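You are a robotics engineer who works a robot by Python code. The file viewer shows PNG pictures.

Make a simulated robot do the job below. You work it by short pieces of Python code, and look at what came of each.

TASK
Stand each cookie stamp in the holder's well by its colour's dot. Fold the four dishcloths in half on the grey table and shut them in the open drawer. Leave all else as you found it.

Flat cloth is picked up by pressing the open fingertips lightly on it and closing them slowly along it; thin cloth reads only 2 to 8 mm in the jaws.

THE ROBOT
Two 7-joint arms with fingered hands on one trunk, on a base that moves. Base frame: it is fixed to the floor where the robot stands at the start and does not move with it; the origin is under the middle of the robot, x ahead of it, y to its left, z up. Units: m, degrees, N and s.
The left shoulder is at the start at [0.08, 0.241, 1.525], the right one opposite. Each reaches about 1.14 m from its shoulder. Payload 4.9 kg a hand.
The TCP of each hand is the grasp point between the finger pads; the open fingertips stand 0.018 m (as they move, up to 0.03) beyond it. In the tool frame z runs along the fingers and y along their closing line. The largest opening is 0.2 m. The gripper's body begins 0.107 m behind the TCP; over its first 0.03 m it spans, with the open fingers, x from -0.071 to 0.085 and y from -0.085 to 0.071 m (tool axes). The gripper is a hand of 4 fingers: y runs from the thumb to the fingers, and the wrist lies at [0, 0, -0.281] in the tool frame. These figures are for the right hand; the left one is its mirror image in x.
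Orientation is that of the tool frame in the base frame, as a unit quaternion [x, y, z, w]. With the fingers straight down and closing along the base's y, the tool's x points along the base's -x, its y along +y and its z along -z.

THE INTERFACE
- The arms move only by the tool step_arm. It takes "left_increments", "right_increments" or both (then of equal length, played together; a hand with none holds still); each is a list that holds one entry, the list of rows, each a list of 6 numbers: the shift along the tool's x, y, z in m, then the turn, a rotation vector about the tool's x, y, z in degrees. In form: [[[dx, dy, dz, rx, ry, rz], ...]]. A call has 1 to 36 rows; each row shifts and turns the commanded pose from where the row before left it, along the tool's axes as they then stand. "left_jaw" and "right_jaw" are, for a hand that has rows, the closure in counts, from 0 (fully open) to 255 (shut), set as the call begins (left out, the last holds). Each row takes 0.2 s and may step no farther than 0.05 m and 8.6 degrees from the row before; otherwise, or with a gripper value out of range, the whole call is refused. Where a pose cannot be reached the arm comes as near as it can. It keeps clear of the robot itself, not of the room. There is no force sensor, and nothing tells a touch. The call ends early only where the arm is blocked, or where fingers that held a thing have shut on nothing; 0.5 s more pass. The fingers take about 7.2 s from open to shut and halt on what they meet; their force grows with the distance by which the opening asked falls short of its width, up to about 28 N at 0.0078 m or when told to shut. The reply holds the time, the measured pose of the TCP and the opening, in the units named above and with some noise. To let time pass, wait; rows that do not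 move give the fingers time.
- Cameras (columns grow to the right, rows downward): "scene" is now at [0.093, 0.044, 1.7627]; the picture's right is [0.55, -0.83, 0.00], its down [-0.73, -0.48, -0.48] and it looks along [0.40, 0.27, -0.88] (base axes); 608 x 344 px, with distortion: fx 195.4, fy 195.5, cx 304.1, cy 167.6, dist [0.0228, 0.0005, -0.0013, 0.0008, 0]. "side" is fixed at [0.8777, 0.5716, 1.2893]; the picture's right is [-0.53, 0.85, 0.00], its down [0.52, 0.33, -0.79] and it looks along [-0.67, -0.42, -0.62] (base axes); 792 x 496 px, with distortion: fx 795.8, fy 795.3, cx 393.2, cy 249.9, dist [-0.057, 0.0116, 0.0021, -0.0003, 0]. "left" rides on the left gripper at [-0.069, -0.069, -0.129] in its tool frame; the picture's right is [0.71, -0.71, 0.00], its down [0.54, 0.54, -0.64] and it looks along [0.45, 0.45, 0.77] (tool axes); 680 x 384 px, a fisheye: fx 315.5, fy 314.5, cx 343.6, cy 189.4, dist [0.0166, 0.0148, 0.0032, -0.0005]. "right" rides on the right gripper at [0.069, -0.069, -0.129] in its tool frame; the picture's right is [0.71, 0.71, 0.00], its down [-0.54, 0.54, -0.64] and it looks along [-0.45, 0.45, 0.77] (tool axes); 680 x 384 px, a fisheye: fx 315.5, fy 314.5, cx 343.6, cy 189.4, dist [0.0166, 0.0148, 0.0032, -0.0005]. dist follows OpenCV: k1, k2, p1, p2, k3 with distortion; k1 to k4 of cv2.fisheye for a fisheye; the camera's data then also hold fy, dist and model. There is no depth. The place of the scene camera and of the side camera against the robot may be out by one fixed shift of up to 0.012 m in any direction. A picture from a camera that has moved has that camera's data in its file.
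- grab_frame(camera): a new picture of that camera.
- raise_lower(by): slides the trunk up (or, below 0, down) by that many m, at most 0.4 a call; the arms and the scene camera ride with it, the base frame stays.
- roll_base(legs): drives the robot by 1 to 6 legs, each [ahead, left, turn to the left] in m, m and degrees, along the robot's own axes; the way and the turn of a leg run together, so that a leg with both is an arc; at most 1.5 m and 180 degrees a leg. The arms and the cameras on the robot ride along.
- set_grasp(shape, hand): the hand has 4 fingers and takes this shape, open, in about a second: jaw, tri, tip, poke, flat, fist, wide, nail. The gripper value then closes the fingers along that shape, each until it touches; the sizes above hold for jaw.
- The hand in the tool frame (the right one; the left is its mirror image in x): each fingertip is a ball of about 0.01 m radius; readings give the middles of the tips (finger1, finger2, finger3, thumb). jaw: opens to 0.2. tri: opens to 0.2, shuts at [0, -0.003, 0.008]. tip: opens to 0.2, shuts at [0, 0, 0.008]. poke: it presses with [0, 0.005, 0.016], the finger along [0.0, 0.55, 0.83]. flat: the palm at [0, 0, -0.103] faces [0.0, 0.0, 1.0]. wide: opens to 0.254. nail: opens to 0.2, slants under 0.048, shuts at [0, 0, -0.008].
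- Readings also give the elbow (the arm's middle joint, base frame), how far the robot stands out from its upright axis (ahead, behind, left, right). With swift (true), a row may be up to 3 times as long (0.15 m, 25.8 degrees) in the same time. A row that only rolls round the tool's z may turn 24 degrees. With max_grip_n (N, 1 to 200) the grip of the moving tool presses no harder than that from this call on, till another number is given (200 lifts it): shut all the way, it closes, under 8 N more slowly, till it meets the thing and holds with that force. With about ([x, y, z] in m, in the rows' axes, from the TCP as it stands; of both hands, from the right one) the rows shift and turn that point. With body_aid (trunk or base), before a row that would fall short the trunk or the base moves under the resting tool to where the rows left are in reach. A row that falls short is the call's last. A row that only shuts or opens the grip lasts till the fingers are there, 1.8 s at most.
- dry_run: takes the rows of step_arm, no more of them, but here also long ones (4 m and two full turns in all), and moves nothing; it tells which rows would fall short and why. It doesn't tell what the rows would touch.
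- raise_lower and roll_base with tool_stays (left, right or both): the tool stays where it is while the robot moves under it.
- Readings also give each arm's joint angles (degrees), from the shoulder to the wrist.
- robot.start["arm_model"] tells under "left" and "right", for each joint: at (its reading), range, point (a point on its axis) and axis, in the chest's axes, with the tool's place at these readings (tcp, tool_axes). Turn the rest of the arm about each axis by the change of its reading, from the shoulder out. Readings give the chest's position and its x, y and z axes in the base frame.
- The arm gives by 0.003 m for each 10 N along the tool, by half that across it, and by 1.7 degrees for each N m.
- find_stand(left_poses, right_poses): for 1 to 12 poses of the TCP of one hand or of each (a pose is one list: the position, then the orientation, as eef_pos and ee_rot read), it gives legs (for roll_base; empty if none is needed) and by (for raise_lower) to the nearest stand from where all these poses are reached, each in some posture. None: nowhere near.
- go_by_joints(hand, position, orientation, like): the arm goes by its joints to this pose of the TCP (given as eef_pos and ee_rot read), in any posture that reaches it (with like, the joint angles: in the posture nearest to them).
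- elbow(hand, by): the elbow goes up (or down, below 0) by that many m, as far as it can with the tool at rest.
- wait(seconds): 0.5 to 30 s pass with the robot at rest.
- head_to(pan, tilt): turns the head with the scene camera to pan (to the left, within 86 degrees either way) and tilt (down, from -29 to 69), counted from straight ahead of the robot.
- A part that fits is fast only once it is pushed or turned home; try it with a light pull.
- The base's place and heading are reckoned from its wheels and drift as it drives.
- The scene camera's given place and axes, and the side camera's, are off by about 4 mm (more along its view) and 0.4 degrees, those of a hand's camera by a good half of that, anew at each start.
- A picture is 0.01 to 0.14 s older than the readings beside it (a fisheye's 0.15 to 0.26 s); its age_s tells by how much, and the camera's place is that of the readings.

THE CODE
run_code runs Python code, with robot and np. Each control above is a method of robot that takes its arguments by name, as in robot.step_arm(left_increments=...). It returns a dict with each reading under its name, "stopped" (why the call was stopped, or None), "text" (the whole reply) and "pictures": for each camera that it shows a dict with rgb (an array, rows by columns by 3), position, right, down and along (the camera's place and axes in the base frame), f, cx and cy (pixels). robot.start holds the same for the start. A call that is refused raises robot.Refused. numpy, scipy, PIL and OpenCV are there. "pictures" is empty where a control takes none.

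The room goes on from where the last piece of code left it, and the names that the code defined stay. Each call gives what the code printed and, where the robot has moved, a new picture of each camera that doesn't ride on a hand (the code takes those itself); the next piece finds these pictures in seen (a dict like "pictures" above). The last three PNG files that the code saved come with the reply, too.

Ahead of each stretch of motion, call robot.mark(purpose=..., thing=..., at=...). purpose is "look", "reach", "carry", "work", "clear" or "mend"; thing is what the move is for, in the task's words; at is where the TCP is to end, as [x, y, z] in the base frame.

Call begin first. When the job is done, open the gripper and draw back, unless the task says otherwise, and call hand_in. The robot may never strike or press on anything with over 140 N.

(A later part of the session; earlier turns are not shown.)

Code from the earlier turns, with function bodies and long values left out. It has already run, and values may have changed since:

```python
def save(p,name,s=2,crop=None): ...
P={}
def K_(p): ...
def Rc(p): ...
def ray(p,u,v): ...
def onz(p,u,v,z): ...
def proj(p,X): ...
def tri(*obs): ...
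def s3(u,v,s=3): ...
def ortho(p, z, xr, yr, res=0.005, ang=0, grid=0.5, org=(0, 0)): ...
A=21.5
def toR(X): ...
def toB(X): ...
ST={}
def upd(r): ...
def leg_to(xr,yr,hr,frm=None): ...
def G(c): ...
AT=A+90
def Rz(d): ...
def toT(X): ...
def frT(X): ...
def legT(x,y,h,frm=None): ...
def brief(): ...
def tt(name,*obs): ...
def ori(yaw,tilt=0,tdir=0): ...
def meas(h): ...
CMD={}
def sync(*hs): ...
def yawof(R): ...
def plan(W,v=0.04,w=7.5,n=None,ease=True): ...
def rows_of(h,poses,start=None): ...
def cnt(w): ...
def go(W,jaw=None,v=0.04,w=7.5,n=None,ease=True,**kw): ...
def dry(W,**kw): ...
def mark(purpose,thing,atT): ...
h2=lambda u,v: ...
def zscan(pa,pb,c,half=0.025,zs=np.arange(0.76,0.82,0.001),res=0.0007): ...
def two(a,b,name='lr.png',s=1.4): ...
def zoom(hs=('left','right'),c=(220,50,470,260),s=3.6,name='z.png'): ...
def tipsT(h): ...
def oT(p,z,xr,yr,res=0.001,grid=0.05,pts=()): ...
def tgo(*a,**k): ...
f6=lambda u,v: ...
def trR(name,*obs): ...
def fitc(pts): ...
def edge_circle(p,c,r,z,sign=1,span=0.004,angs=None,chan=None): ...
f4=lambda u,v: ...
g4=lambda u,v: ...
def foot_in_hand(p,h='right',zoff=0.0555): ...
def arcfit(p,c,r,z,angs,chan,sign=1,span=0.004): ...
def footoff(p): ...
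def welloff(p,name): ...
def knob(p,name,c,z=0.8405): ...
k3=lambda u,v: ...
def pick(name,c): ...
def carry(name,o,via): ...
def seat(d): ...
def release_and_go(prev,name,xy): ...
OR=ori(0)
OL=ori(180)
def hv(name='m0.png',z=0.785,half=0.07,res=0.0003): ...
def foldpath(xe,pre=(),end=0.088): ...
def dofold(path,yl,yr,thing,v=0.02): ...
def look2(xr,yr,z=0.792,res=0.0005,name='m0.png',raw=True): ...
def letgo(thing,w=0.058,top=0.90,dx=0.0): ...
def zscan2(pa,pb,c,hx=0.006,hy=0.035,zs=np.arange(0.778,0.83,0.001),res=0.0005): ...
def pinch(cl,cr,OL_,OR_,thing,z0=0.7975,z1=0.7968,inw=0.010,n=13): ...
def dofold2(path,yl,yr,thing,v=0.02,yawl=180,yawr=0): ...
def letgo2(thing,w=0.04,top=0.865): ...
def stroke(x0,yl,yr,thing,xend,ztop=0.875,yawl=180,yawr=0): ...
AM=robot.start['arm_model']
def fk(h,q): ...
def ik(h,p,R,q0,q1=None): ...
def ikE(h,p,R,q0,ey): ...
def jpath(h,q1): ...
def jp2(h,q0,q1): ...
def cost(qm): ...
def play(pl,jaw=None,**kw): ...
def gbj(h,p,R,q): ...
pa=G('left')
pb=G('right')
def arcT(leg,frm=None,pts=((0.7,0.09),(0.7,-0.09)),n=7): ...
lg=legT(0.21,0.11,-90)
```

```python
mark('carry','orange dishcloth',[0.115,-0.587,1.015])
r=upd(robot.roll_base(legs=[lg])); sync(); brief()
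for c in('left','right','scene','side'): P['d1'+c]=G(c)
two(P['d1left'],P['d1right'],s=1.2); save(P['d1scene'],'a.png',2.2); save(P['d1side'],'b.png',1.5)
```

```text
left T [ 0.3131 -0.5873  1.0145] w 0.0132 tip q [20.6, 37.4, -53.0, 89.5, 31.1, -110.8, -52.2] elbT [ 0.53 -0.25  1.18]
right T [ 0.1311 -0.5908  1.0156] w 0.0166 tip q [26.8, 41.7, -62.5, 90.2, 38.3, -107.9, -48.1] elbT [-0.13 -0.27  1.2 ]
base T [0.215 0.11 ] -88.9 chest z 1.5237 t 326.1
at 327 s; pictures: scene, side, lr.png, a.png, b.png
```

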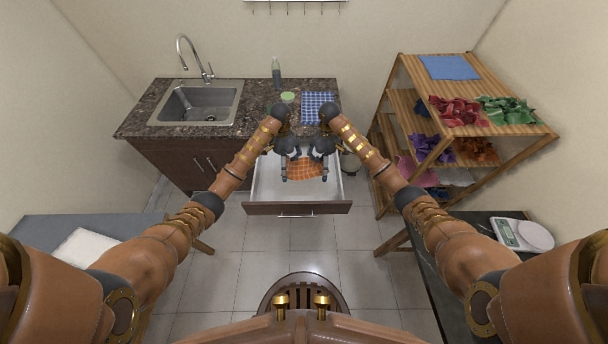

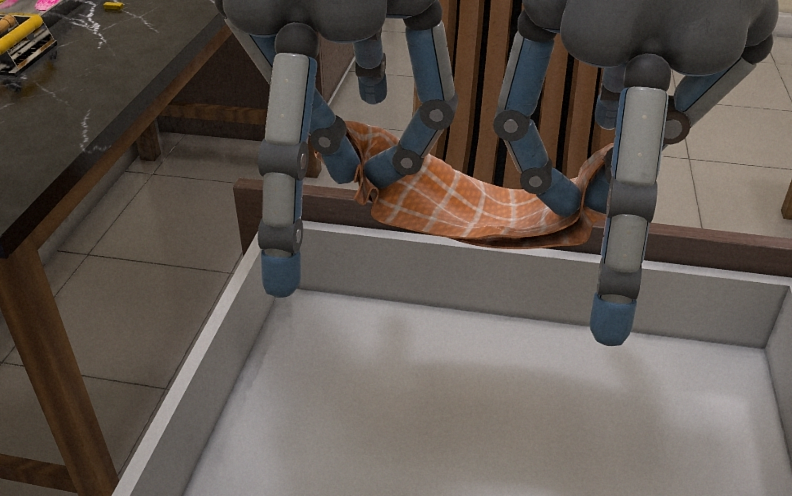

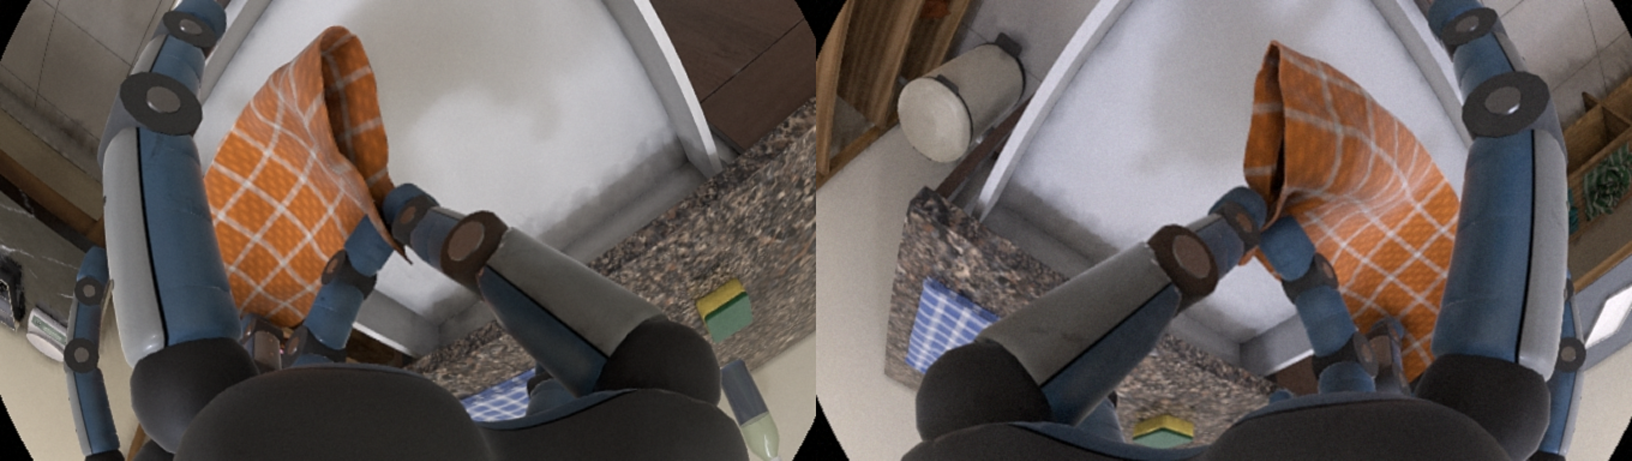

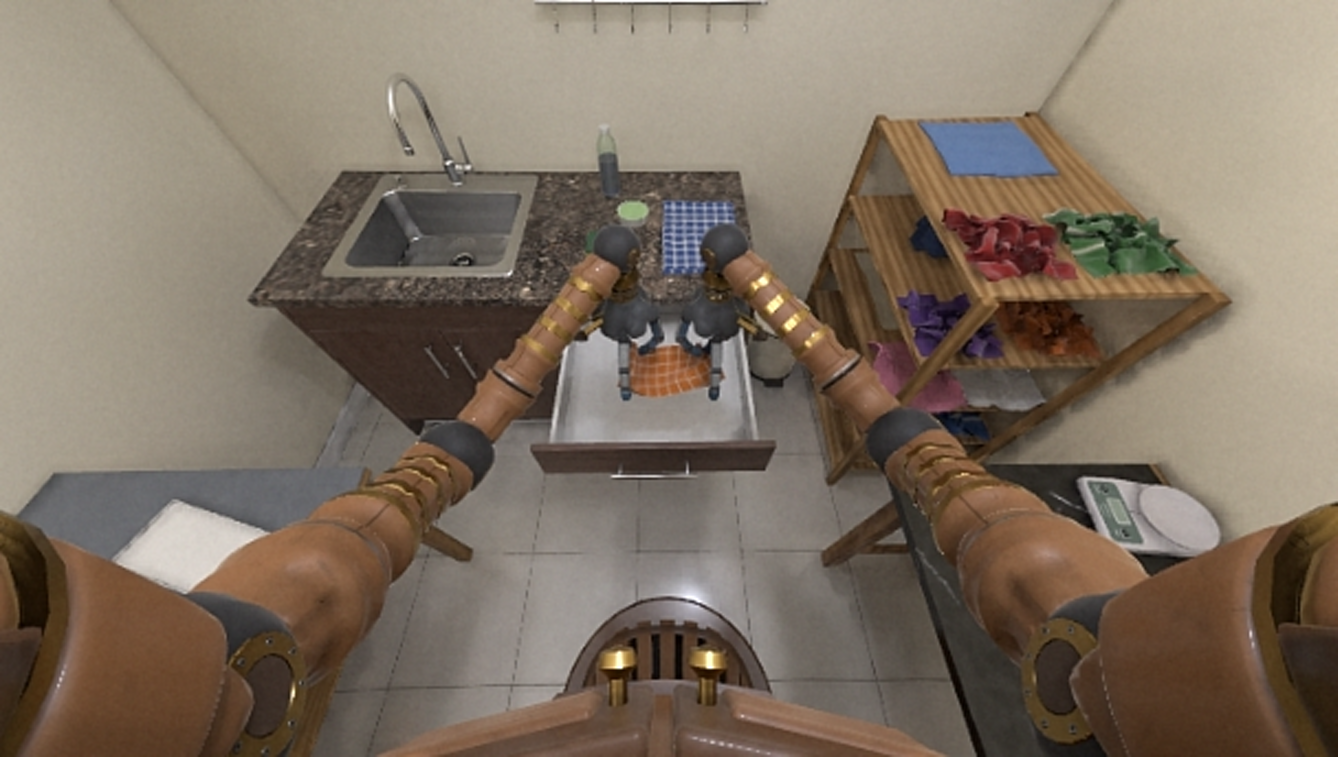

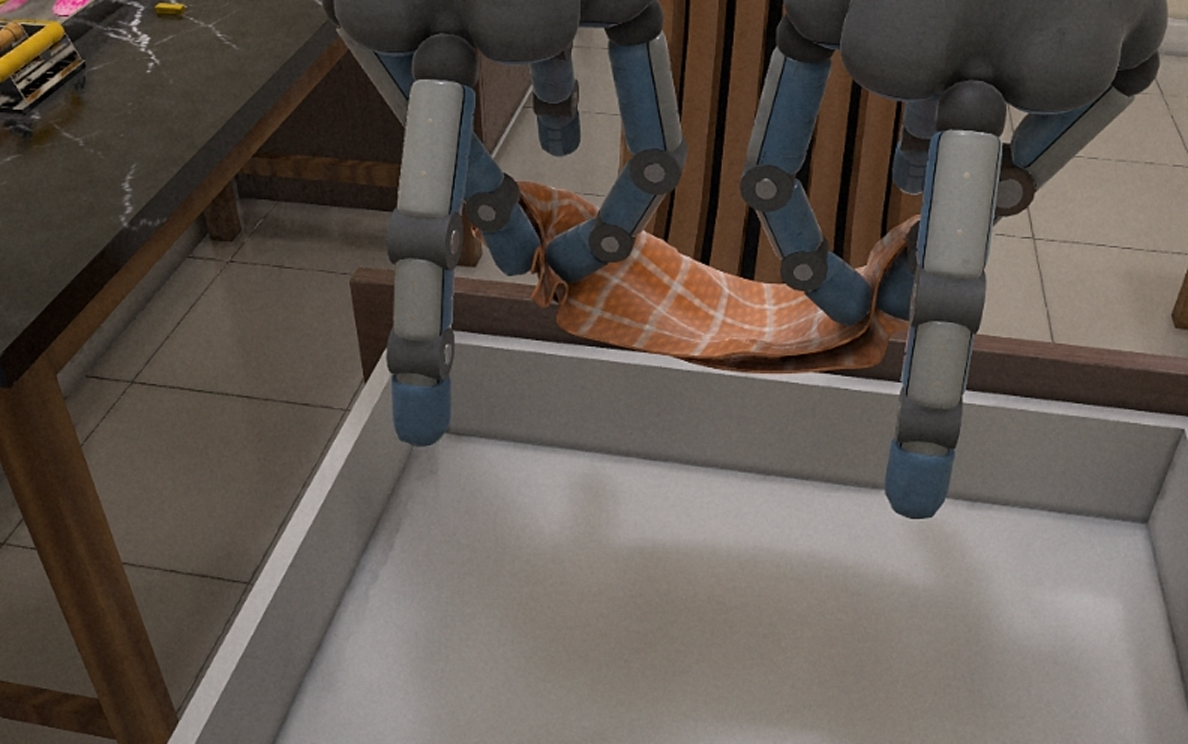

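```python
def oR(p,z,xr,yr,res=0.001,grid=0.05): return ortho(p,z,xr,yr,res,A,grid)
for z,nm in((0.85,'a.png'),(0.77,'b.png')):
    save(np.hstack([oR(P['d1'+c],z,(0.35,1.0),(-0.08,0.52),0.0012) for c in('left','right','side')]),nm,1)
save(np.hstack([oR(P['d1'+c],0.92,(0.55,1.1),(-0.12,0.6),0.0012) for c in('left','right')]),'c.png',1)
```

```text
at 327 s; pictures: a.png, b.png, c.png
```

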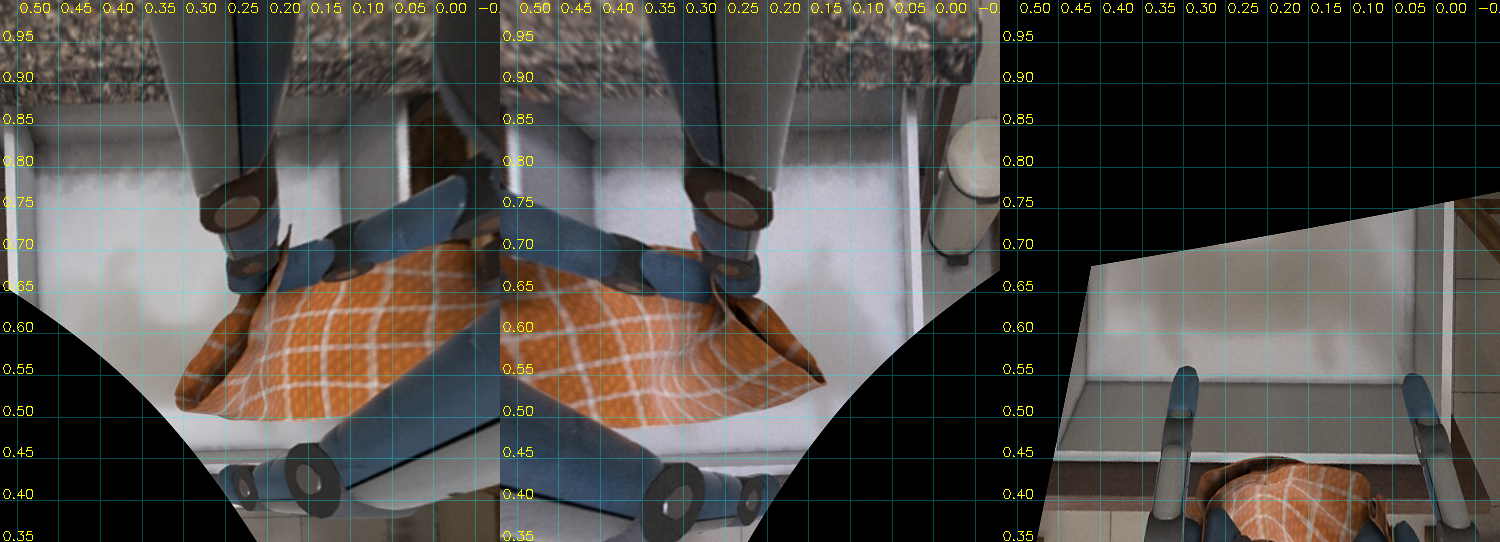

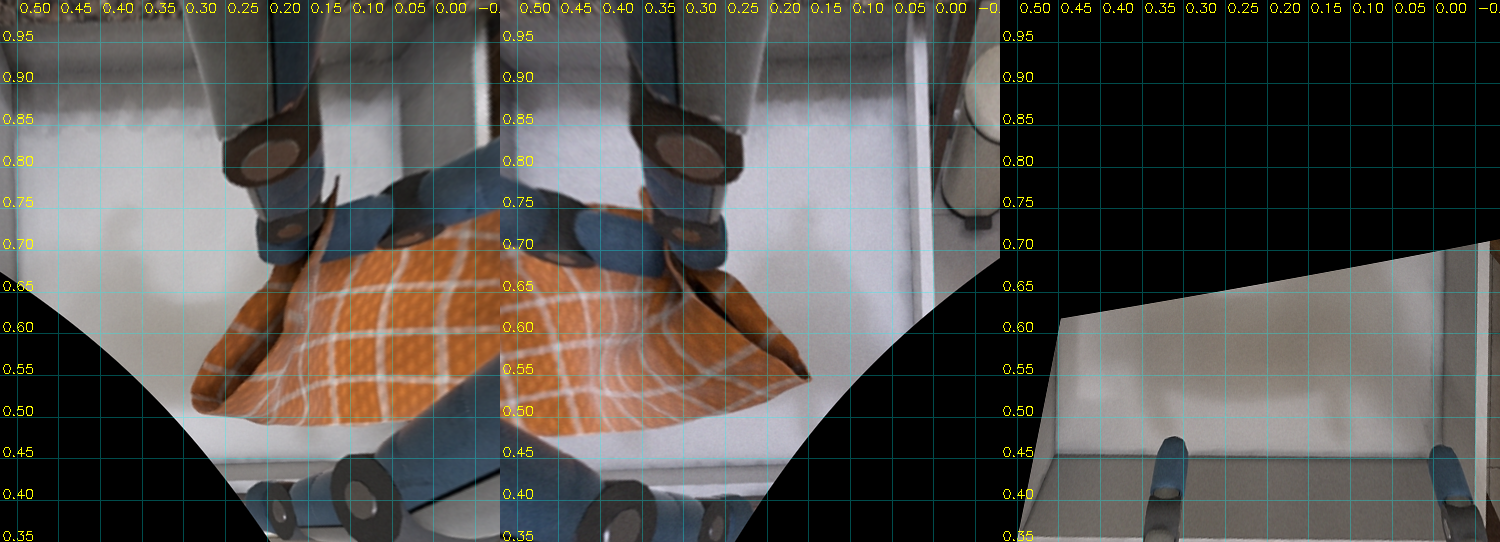

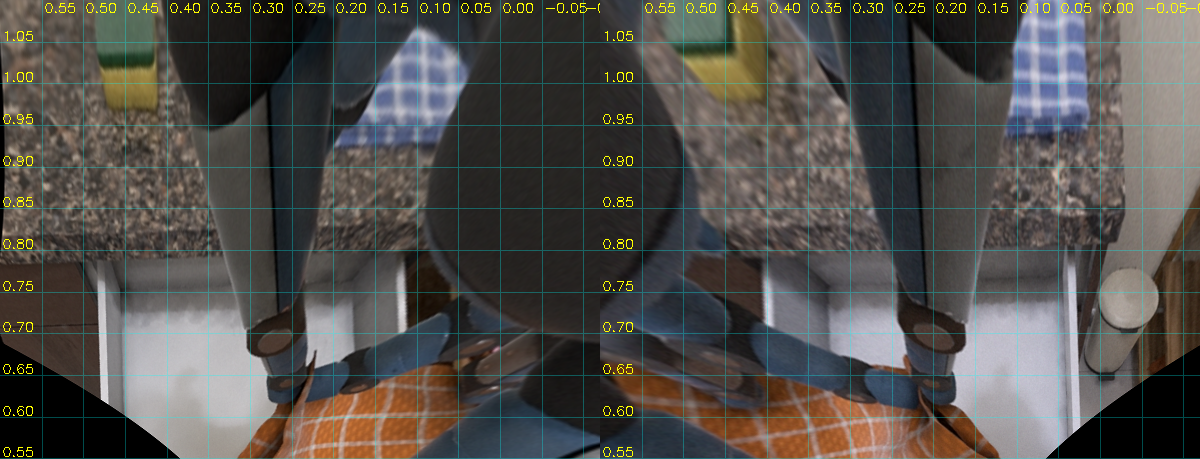

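```python
save(P['d1left'],'a.png',2.3); save(P['d1right'],'b.png',2.3)
for c in ('left','right','side','scene'): print(c,toR(P['d1'+c]['position']).round(3))
```

```text
left [0.517 0.381 1.144]
right [0.523 0.062 1.144]
side [1.026 0.21  1.289]
scene [0.01  0.217 1.769]
at 327 s; pictures: a.png, b.png
```

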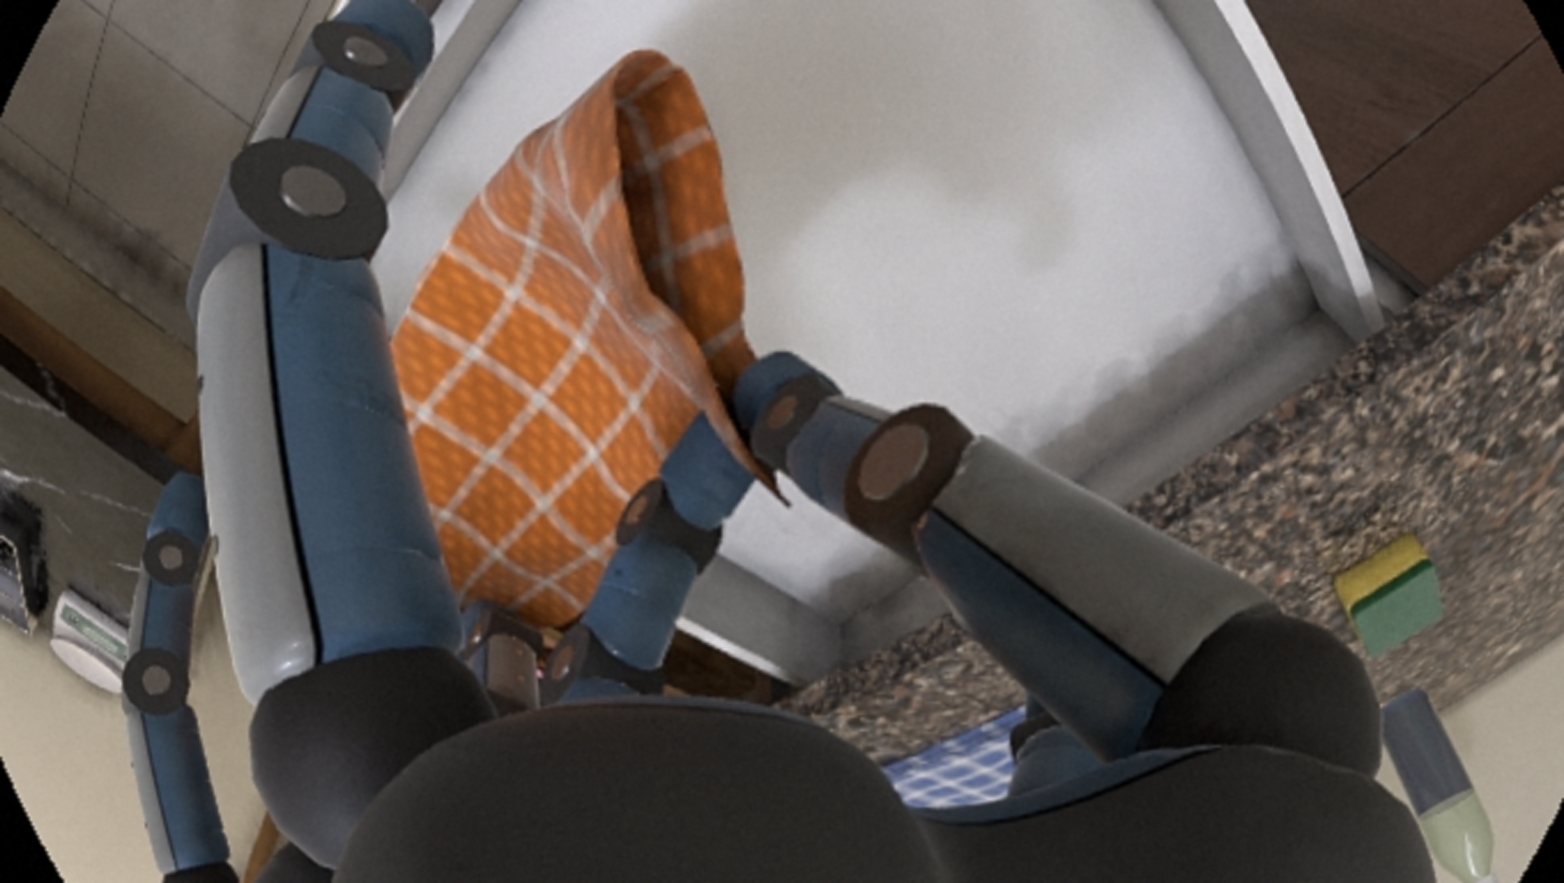

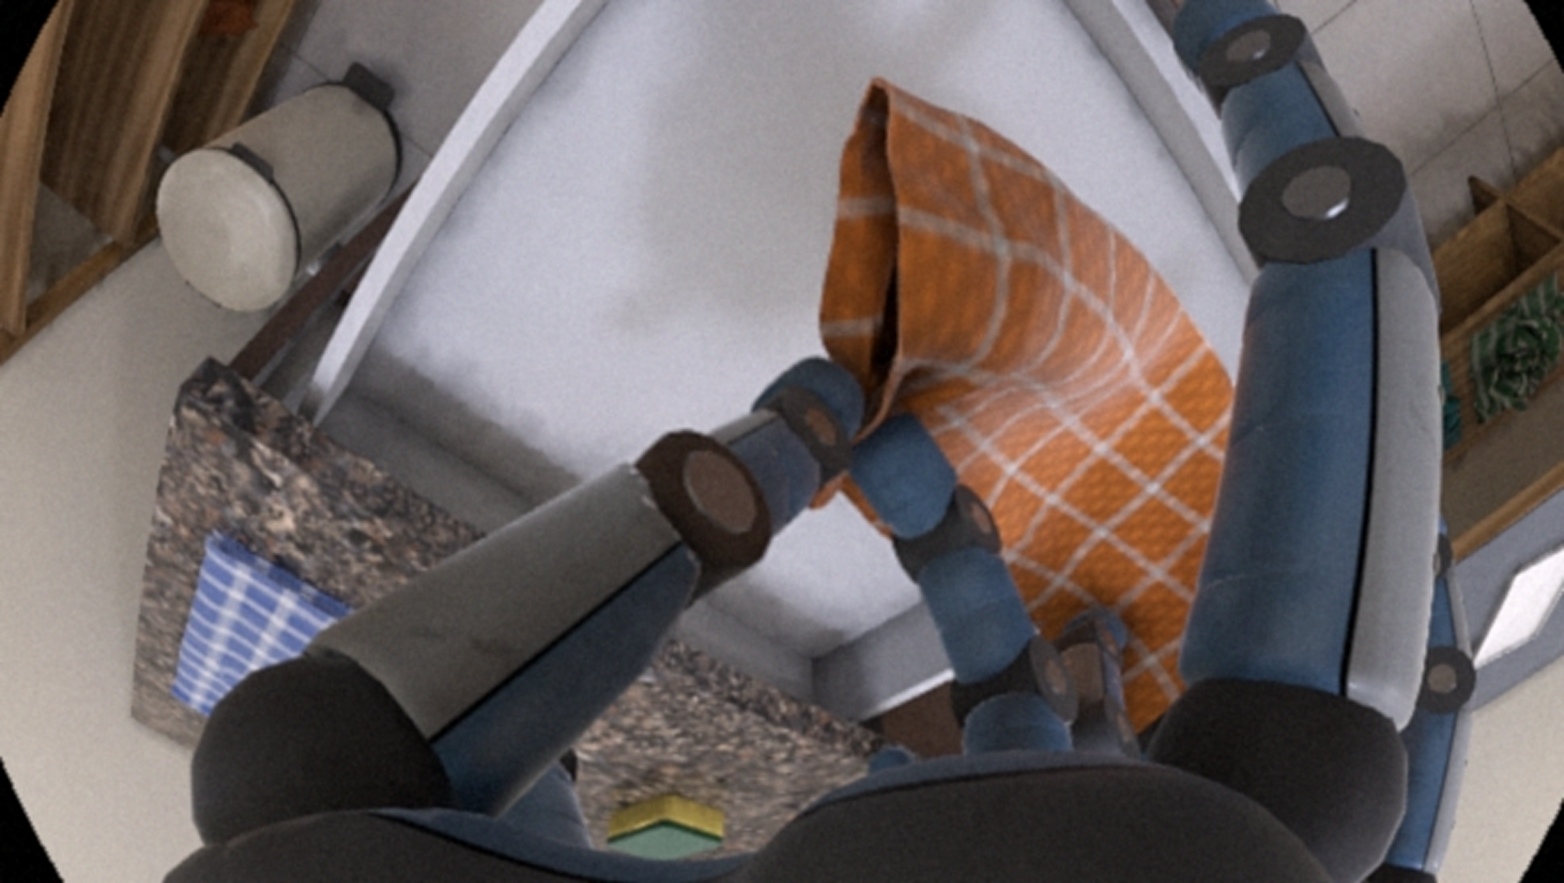

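```python
L_,R_=P['d1left'],P['d1right']; k=lambda u,v:s3(u,v,2.3)
def tr(name,*obs):
    X,e=tri(*obs); print(name,toR(X).round(4),[float(x) for x in e]); return toR(X)
tr('back left floor',(L_,*k(1317,309)),(R_,*k(813,659)))
tr('back right floor',(L_,*k(841,624)),(R_,*k(345,388)))
tr('left rim at counter',(L_,*k(1372,335)),(R_,*k(850,717)))
tr('right rim at counter',(L_,*k(795,682)),(R_,*k(313,422)))
tr('sponge front right bottom',(L_,*k(1335,577)),(R_,*k(677,794)))
for z in (0.76,0.77,0.78):
    print(z,'front floor edge',[toR(onz(p,*k(u,v),z)).round(3) for p,u,v in((L_,520,3),(L_,390,200),(R_,1063,3),(R_,1250,285))])
for z in (0.84,0.85):
    print(z,'rims',[toR(onz(p,*k(u,v),z)).round(3) for p,u,v in((L_,1213,2),(L_,1368,330),(R_,950,672),(R_,583,2),(R_,312,415),(L_,680,620),(R_,1113,3),(L_,472,3))])
for z in (0.87,0.88,0.89):
    print(z,'counter lower edge',[toR(onz(p,*k(u,v),z)).round(3) for p,u,v in((L_,1420,295),(L_,1130,508),(L_,790,693),(R_,215,358),(R_,485,535),(R_,860,725))])
for z in (0.91,0.92,0.93): print(z,'counter corner top',toR(onz(R_,*k(183,385),z)).round(3))
# scene camera
S_=P['d1scene']; k2=lambda u,v:s3(u,v,2.2)
tr('counter corner top',(R_,*k(183,385)),(S_,*k2(757,305)))
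tr('blue cloth corner',(R_,*k(212,535)),(S_,*k2(737,273)))
tr('nose left',(L_,*k(650,50)),(S_,*k2(618,392))); tr('nose right',(R_,*k(878,78)),(S_,*k2(724,380)))
# side camera offset by fingertips
D_=P['d1side']
for h,i,uv in(('right',2,(420,418)),('left',2,(918,487))):
    for j in (0,2): print(h,j,toR(frT(tipsT(h)[j])).round(3),(proj(D_,frT(tipsT(h)[j]))[0]*1.5).round())
```

```text
back left floor [0.9163 0.5057 0.767 ] [0.4, 0.3]
back right floor [0.9426 0.0341 0.7626] [1.5, 1.9]
left rim at counter [0.8779 0.5077 0.8454] [0.5, 0.4]
right rim at counter [0.8825 0.0343 0.8516] [2.7, 3.6]
sponge front right bottom [0.9885 0.4152 0.913 ] [1.4, 1.1]
0.76 front floor edge [array([0.442, 0.259, 0.76 ]), array([0.445, 0.112, 0.76 ]), array([0.442, 0.181, 0.76 ]), array([0.431, 0.412, 0.76 ])]
0.77 front floor edge [array([0.444, 0.262, 0.77 ]), array([0.447, 0.119, 0.77 ]), array([0.444, 0.178, 0.77 ]), array([0.434, 0.402, 0.77 ])]
0.78 front floor edge [array([0.446, 0.266, 0.78 ]), array([0.449, 0.126, 0.78 ]), array([0.446, 0.175, 0.78 ]), array([0.436, 0.393, 0.78 ])]
0.84 rims [array([0.651, 0.501, 0.84 ]), array([0.879, 0.509, 0.84 ]), array([0.778, 0.515, 0.84 ]), array([0.601, 0.024, 0.84 ]), array([0.9 , 0.03, 0.84]), array([0.769, 0.025, 0.84 ]), array([0.441, 0.169, 0.84 ]), array([0.441, 0.271, 0.84 ])]
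0.85 rims [array([0.646, 0.497, 0.85 ]), array([0.867, 0.504, 0.85 ]), array([0.769, 0.501, 0.85 ]), array([0.599, 0.025, 0.85 ]), array([0.888, 0.031, 0.85 ]), array([0.761, 0.037, 0.85 ]), array([0.443, 0.166, 0.85 ]), array([0.443, 0.275, 0.85 ])]
0.87 counter lower edge [array([0.846, 0.534, 0.87 ]), array([0.859, 0.325, 0.87 ]), array([0.861, 0.046, 0.87 ]), array([ 0.873, -0.034,  0.87 ]), array([0.867, 0.158, 0.87 ]), array([0.851, 0.487, 0.87 ])]
0.88 counter lower edge [array([0.834, 0.528, 0.88 ]), array([0.846, 0.327, 0.88 ]), array([0.849, 0.059, 0.88 ]), array([ 0.86, -0.03,  0.88]), array([0.854, 0.154, 0.88 ]), array([0.839, 0.472, 0.88 ])]
0.89 counter lower edge [array([0.822, 0.523, 0.89 ]), array([0.834, 0.329, 0.89 ]), array([0.836, 0.071, 0.89 ]), array([ 0.847, -0.027,  0.89 ]), array([0.842, 0.151, 0.89 ]), array([0.827, 0.456, 0.89 ])]
0.91 counter corner top [ 0.856 -0.032  0.91 ]
0.92 counter corner top [ 0.842 -0.028  0.92 ]
0.93 counter corner top [ 0.827 -0.024  0.93 ]
counter corner top [0.7424 0.0099 0.992 ] [12.1, 1.8]
blue cloth corner [0.9265 0.0331 0.9312] [10.9, 2.4]
nose left [0.5118 0.3386 0.9587] [7.5, 0.9]
nose right [0.5342 0.1048 0.9725] [6.9, 0.8]
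right 0 [0.475 0.129 1.01 ] [627. 137.]
right 2 [0.707 0.133 1.01 ] [539. 427.]
left 0 [0.473 0.311 1.008] [989. 169.]
left 2 [0.702 0.315 1.008] [1057.  483.]
at 327 s; pictures: none, as the robot has not moved
```

```python
def TR(x,y,z): return [y,-x,z]
OLd,ORd=ori(180-88.5),ori(-88.5)
yl,yr=0.355,0.171
path=[(0.645,0.93),(0.672,0.86),(0.69,0.825),(0.712,0.794)]
mark('carry','orange dishcloth',TR(0.714,yr,0.794))
tgo({'left':[(TR(x-0.003,yl,z),OLd) for x,z in path],'right':[(TR(x+0.003,yr,z),ORd) for x,z in path]},v=[0.035,0.025,0.015,0.010])
for c in('left','right','side'): P['d2'+c]=G(c)
two(P['d2left'],P['d2right'],s=1.2); save(P['d2side'],'b.png',1.5)
```

```text
['right hand out of reach, approached as far as the arm can: row 12 (row 12: the arm is stretched; short by 0.004 m and 0.0 degrees)']
left T [ 0.3551 -0.6982  0.8081] w 0.013 tip q [4.1, 48.2, -47.7, 32.6, 35.0, -72.7, -69.2] elbT [ 0.46 -0.32  1.25]
right T [ 0.1729 -0.7052  0.8089] w 0.0166 tip q [-6.3, 55.2, -54.9, 17.2, 47.2, -65.8, -68.5] elbT [ 0.06 -0.35  1.29]
base T [0.215 0.11 ] -88.9 chest z 1.5231 t 330.3
at 330 s; pictures: scene, side, lr.png, b.png
```

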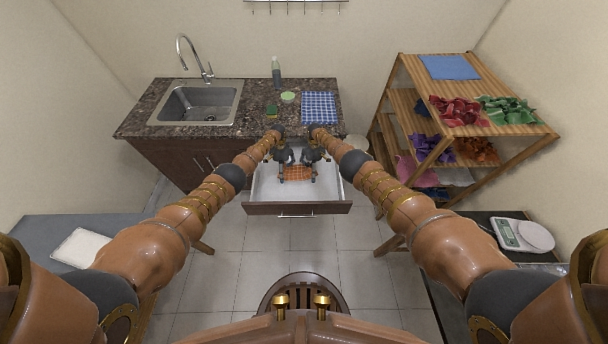

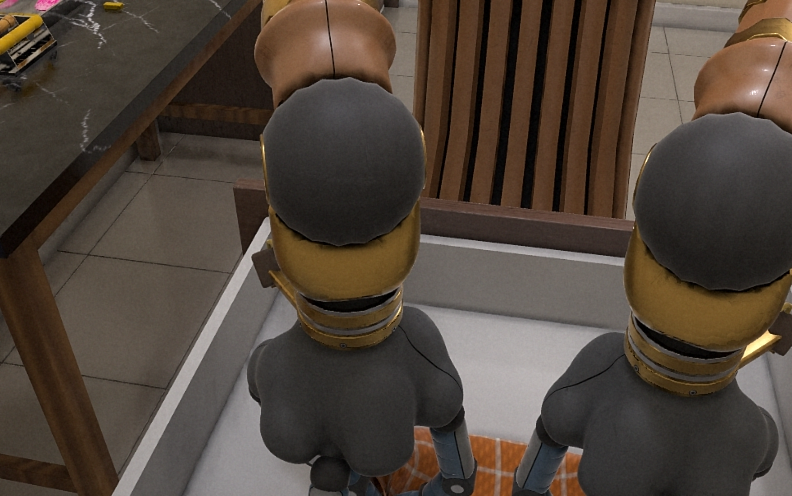

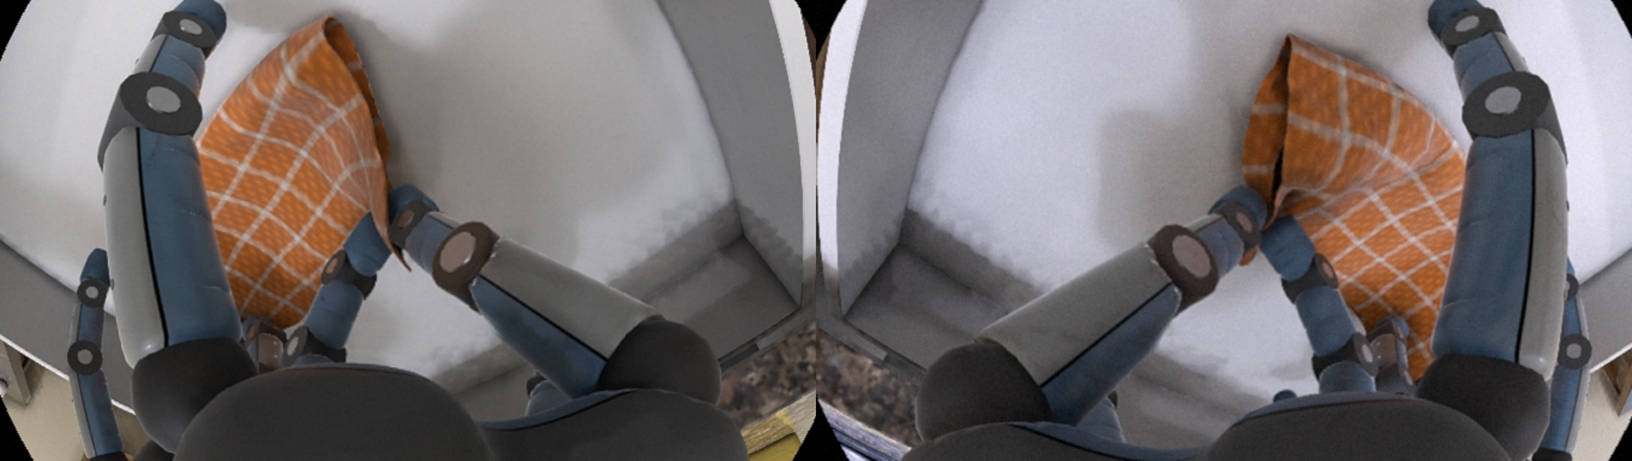

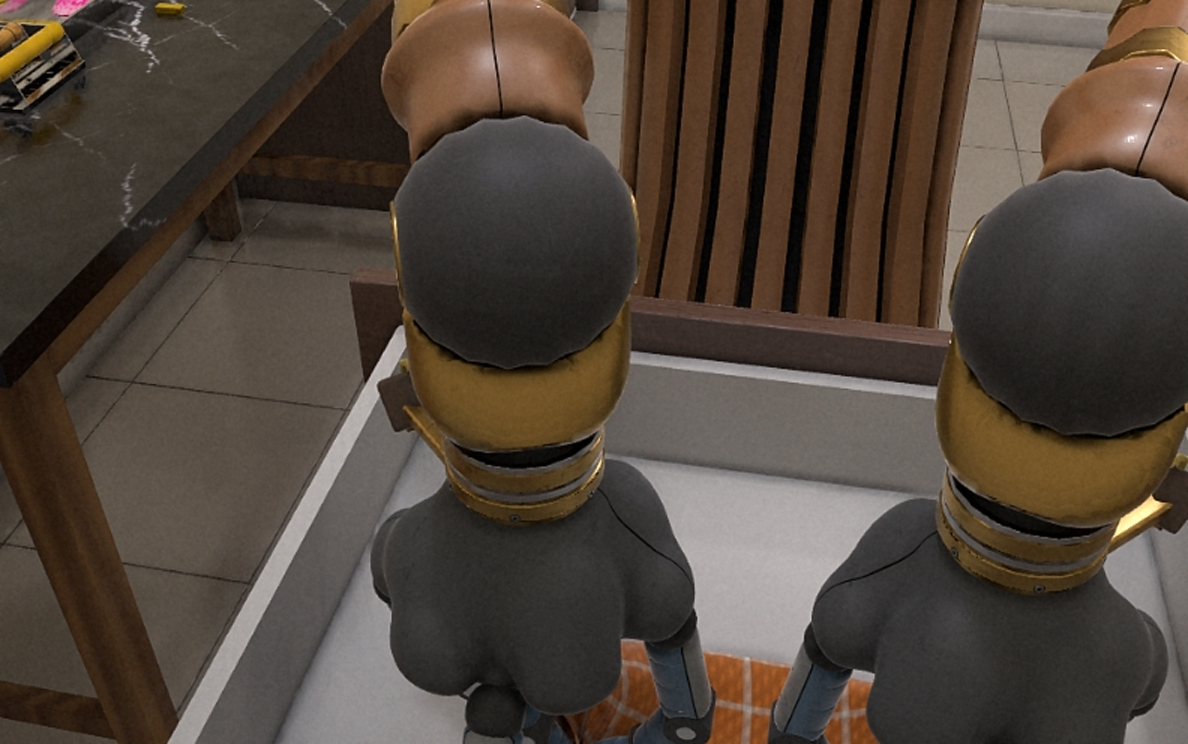

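```python
L2,R2=P['d2left'],P['d2right']; j=lambda u,v:s3(u,v,1.2)
tr('back left floor',(L_,*k(1317,309)),(R_,*k(813,659)),(L2,*j(743,236)))
tr('back right floor',(L_,*k(841,624)),(R_,*k(345,388)),(R2,*j(899-816,244)))
save(np.hstack([oR(p,0.772,(0.56,0.80),(0.09,0.44),0.0005,0.02) for p in(L2,R2)]),'a.png',1)
for c in[(0.26,-0.63),(0.26,-0.66),(0.26,-0.69)]: print(c,zscan(L2,R2,c,half=0.018,zs=np.arange(0.76,0.83,0.001)))
```

```text
back left floor [0.9165 0.5063 0.7674] [0.7, 0.3, 1.4]
back right floor [0.941  0.0348 0.7651] [2.0, 1.5, 1.7]
(0.26, -0.63) (0.806, 0.11)
(0.26, -0.66) (0.826, 0.19)
(0.26, -0.69) (0.772, 0.2)
at 330 s; pictures: a.png
```

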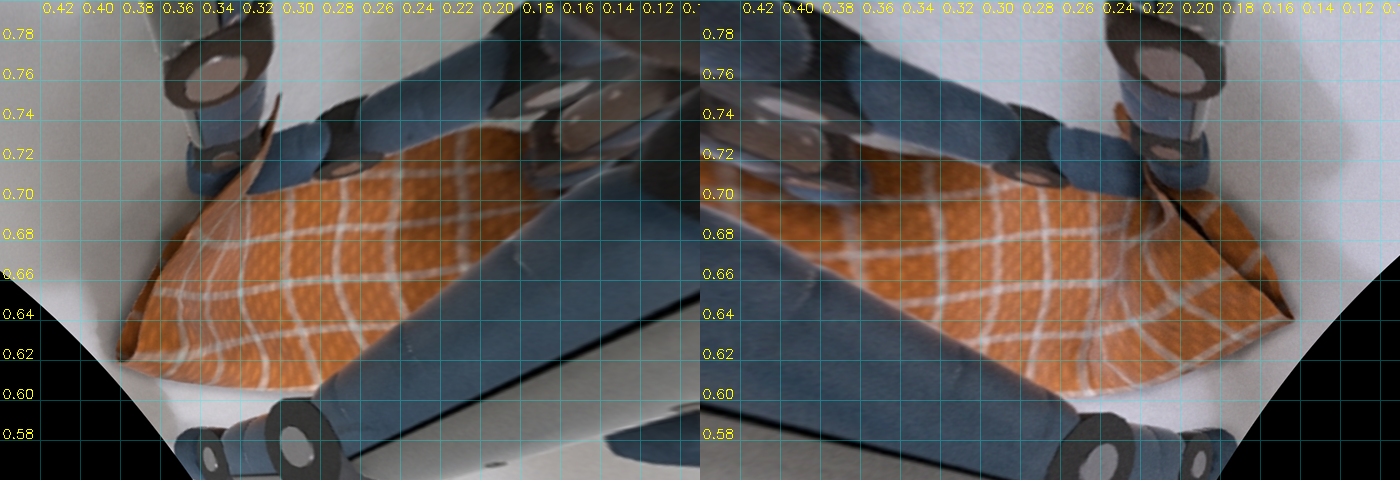

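```python
mark('carry','orange dishcloth',TR(0.705,0.173,0.793))
upd(robot.raise_lower(by=-0.016)); sync(); brief()
pl,pr=CMD['left'][0],CMD['right'][0]
W={'left':[([pl[0]+a,pl[1]+b,z],OLd) for a,b,z in((0.006,0,0.801),(0.015,0.002,0.828),(0.02,0.03,0.87),(0.02,0.05,0.93))],
   'right':[([pr[0]-a,pr[1]+b,z],ORd) for a,b,z in((0.006,0,0.801),(0.015,0.002,0.828),(0.02,0.03,0.87),(0.02,0.05,0.93))]}
dry(W,v=[0.003,0.010,0.025,0.03])
```

```text
left T [ 0.3552 -0.6982  0.7925] w 0.013 tip q [4.4, 48.5, -49.1, 32.5, 36.2, -72.5, -68.8] elbT [ 0.46 -0.32  1.23]
right T [ 0.173  -0.7049  0.7934] w 0.0166 tip q [-6.2, 55.2, -55.1, 17.2, 47.4, -65.8, -68.5] elbT [ 0.06 -0.35  1.27]
base T [0.215 0.11 ] -88.9 chest z 1.5076 t 331.2
12 every row is in reach
left fingertips at the last pose, as now bent (base frame): [[0.36, 0.542, 0.924], [0.478, 0.563, 0.924], [0.571, 0.632, 0.923], [0.469, 0.578, 0.926]]
right fingertips at the last pose, as now bent (base frame): [[0.444, 0.334, 0.925], [0.537, 0.405, 0.927], [0.657, 0.425, 0.926], [0.547, 0.387, 0.928]]
at 331 s; pictures: scene, side
```

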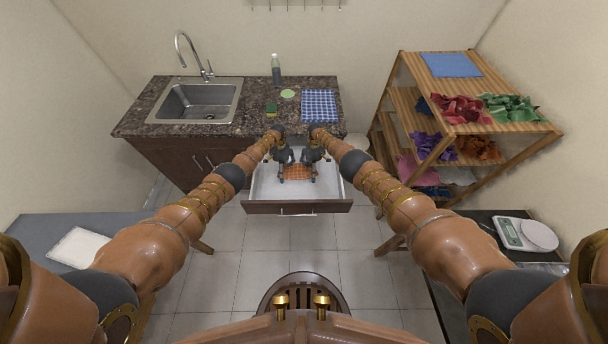

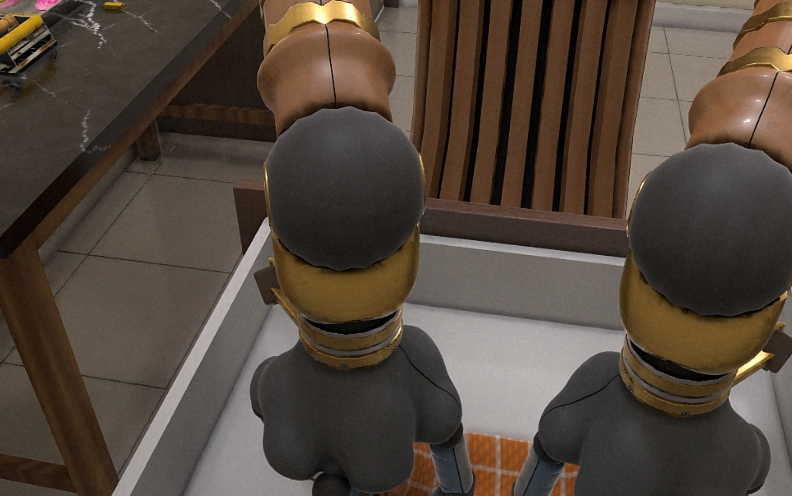

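```python
mark('clear','orange dishcloth',W['right'][-1][0])
tgo(W,v=[0.0025,0.009,0.025,0.03],jaw={'left':0.062,'right':0.062})
for c in('left','right','side','scene'): P['d3'+c]=G(c)
two(P['d3left'],P['d3right'],s=1.2)
save(np.hstack([oR(P['d3'+c],0.775,(0.54,0.80),(0.09,0.44),0.0005,0.02) for c in('left','right')]),'a.png',1)
```

```text
left n 13 at [ 0.3748 -0.6482  0.9307] err [-0.4  0.   0.7] [-0.1  0.  -0. ] w 0.0626 f2 [0.0409 0.0078] th [-0.0417  0.0078] q [ 21  40 -51  73  30 -99 -61]
right n 13 at [ 0.1513 -0.6504  0.9317] err [-1.6  4.5  1.7] [-0.3  0.1 -0.2] w 0.0626 f2 [0.0411 0.0076] th [-0.0408  0.0079] q [ 18  45 -60  71  38 -96 -53]
at 336 s; pictures: scene, side, lr.png, a.png
```

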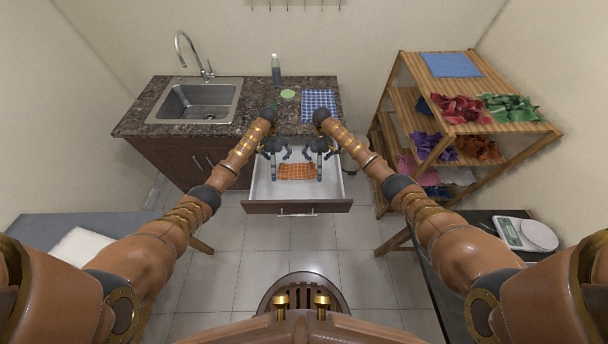

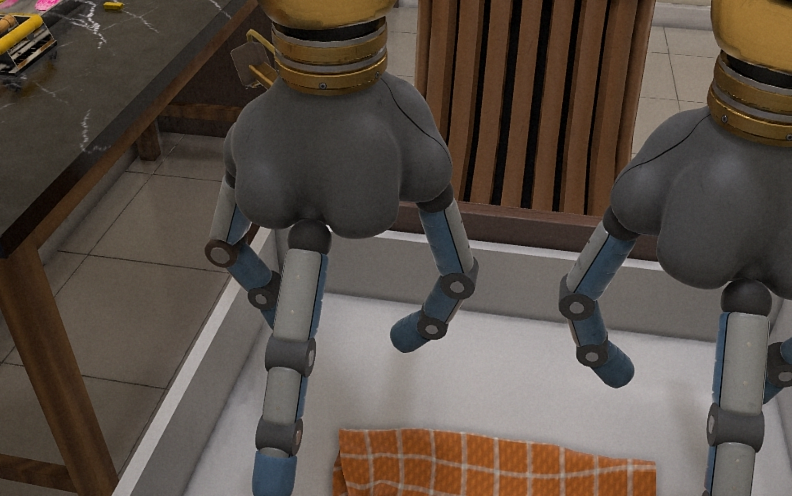

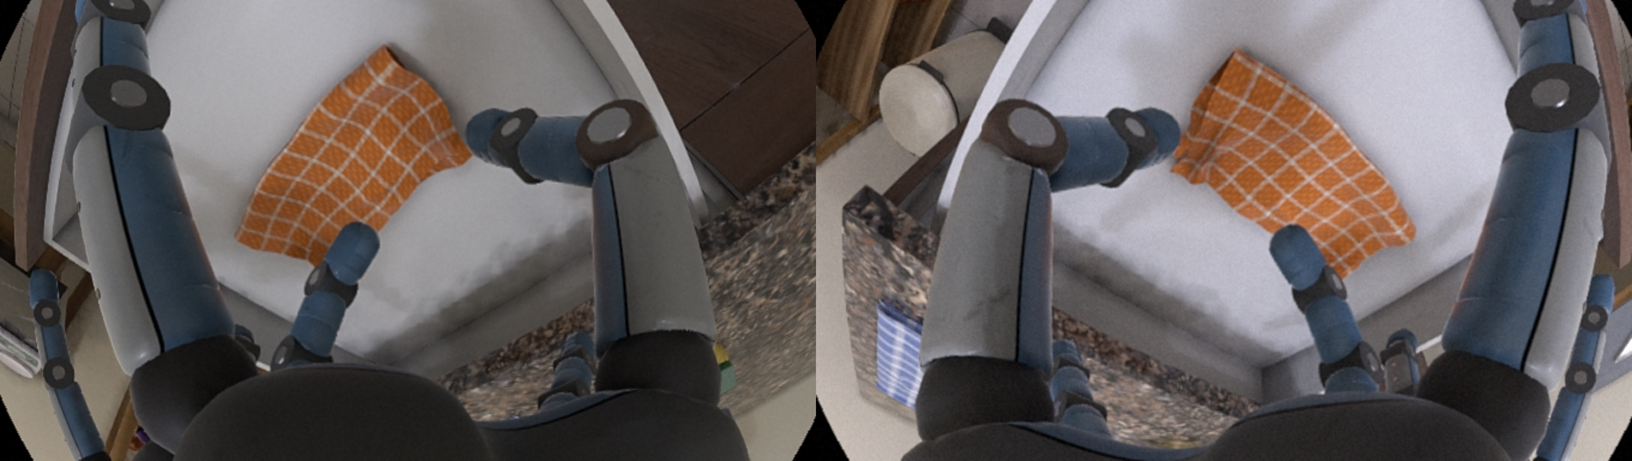

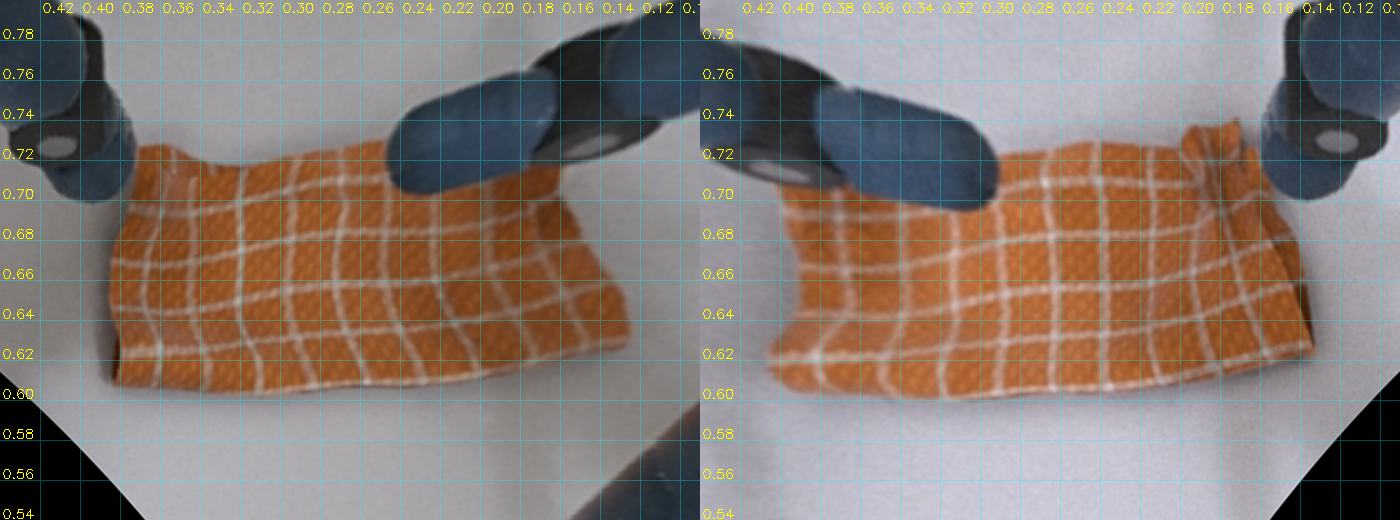

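```python
sync()
lg=legT(0.56,0.52,-35); print(lg); print(arcT(lg,pts=((0.91,0.17),(0.91,-0.05),(0.62,-0.05))))
def at_stand(x,y,h,f):
    sv={k_:ST[k_] for k_ in('robot x, y, heading','chest position','chest axes')}
    b=sv['robot x, y, heading']; Rd=Rz(h+AT-b[2]); nb=frT([x,y,0])
    ST['robot x, y, heading']=[nb[0],nb[1],h+AT]
    ST['chest position']=list(nb+Rd@(np.array(sv['chest position'])-[b[0],b[1],0])); ST['chest axes']=(Rd@np.array(sv['chest axes']).T).T.tolist()
    try: f()
    finally: ST.update(sv)
def chk():
    for h,p,R in(('left',(1.19,0.225,0.797),ori(90)),('right',(0.99,0.225,0.797),ori(-98)),('left',(1.19,0.27,0.95),ori(90)),('right',(1.0,0.27,0.95),ori(-98)),('left',(1.185,0.192,0.99),ori(145)),('right',(1.081,0.044,0.99),ori(-43))):
        for ey in(0.30,0.36):
            q,e=ikE(h,np.array(p),R,np.array(ST[h+'_joint angles']),ey if h=='left' else -ey); print(h,p,q.round(0),round(e,2))
at_stand(0.56,0.52,-35,chk)
```

```text
[-0.20689076510596746, 0.5159772788430782, 53.900000000000006]
[[  0.21   0.11 -88.9    0.4   -0.8    0.18  -0.8    0.18  -0.51]
 [  0.3    0.15 -79.92   0.62  -0.71   0.41  -0.75   0.36  -0.47]
 [  0.37   0.21 -70.93   0.83  -0.6    0.62  -0.67   0.53  -0.39]
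 [  0.44   0.27 -61.95   1.01  -0.45   0.82  -0.55   0.68  -0.3 ]
 [  0.49   0.35 -52.97   1.17  -0.27   1.    -0.41   0.82  -0.18]
 [  0.53   0.43 -43.98   1.3   -0.08   1.15  -0.24   0.94  -0.03]
 [  0.56   0.52 -35.     1.4    0.14   1.28  -0.04   1.04   0.12]]
left (1.19, 0.225, 0.797) [  23.   29.  -56.   72.   23.  -89. -117.] 0.0
left (1.19, 0.225, 0.797) [  32.   41.  -82.   72.   41.  -81. -105.] 0.0
right (0.99, 0.225, 0.797) [ 35.  20. -83.  92.  20. -94.  22.] 0.0
right (0.99, 0.225, 0.797) [  33.   39. -102.   92.   38.  -84.   40.] 0.0
left (1.19, 0.27, 0.95) [  24.   24.  -43.   95.   18. -112. -122.] 0.0
left (1.19, 0.27, 0.95) [  37.   32.  -64.   95.   30. -108. -112.] 0.0
right (1.0, 0.27, 0.95) [  25.   29.  -78.  107.   30. -111.   36.] 0.0
right (1.0, 0.27, 0.95) [ 26.  53. -99. 107.  52. -93.  57.] 0.0
left (1.185, 0.192, 0.99) [  19.   35.  -49.   89.   28. -111.  -55.] 0.0
left (1.185, 0.192, 0.99) [  28.   45.  -69.   89.   43. -104.  -45.] 0.0
right (1.081, 0.044, 0.99) [  18.   35.  -47.   89.   27. -111.  -48.] 0.0
right (1.081, 0.044, 0.99) [  28.   44.  -68.   89.   42. -104.  -37.] 0.0
at 336 s; pictures: none, as the robot has not moved
```

```python
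mark('reach','green dishcloth',[1.15,0.05,0.93])
r=upd(robot.roll_base(legs=[lg])); sync(); brief()
for c in('left','right','scene'): P['g1'+c]=G(c)
two(P['g1left'],P['g1right'],s=1.2); save(oT(P['g1scene'],0.787,(0.85,1.65),(-0.2,0.85),0.001,0.05),'a.png',1)
```

```text
left T [1.2658 0.2103 0.9303] w 0.0626 tip q [20.9, 40.2, -51.3, 73.1, 30.6, -99.0, -61.5] elbT [1.05 0.57 1.18]
right T [1.1363 0.0277 0.9321] w 0.0626 tip q [18.4, 45.1, -60.5, 71.1, 37.8, -95.5, -52.7] elbT [0.71 0.04 1.21]
base T [0.558 0.521] -34.5 chest z 1.5076 t 338.9
at 339 s; pictures: scene, side, lr.png, a.png
```

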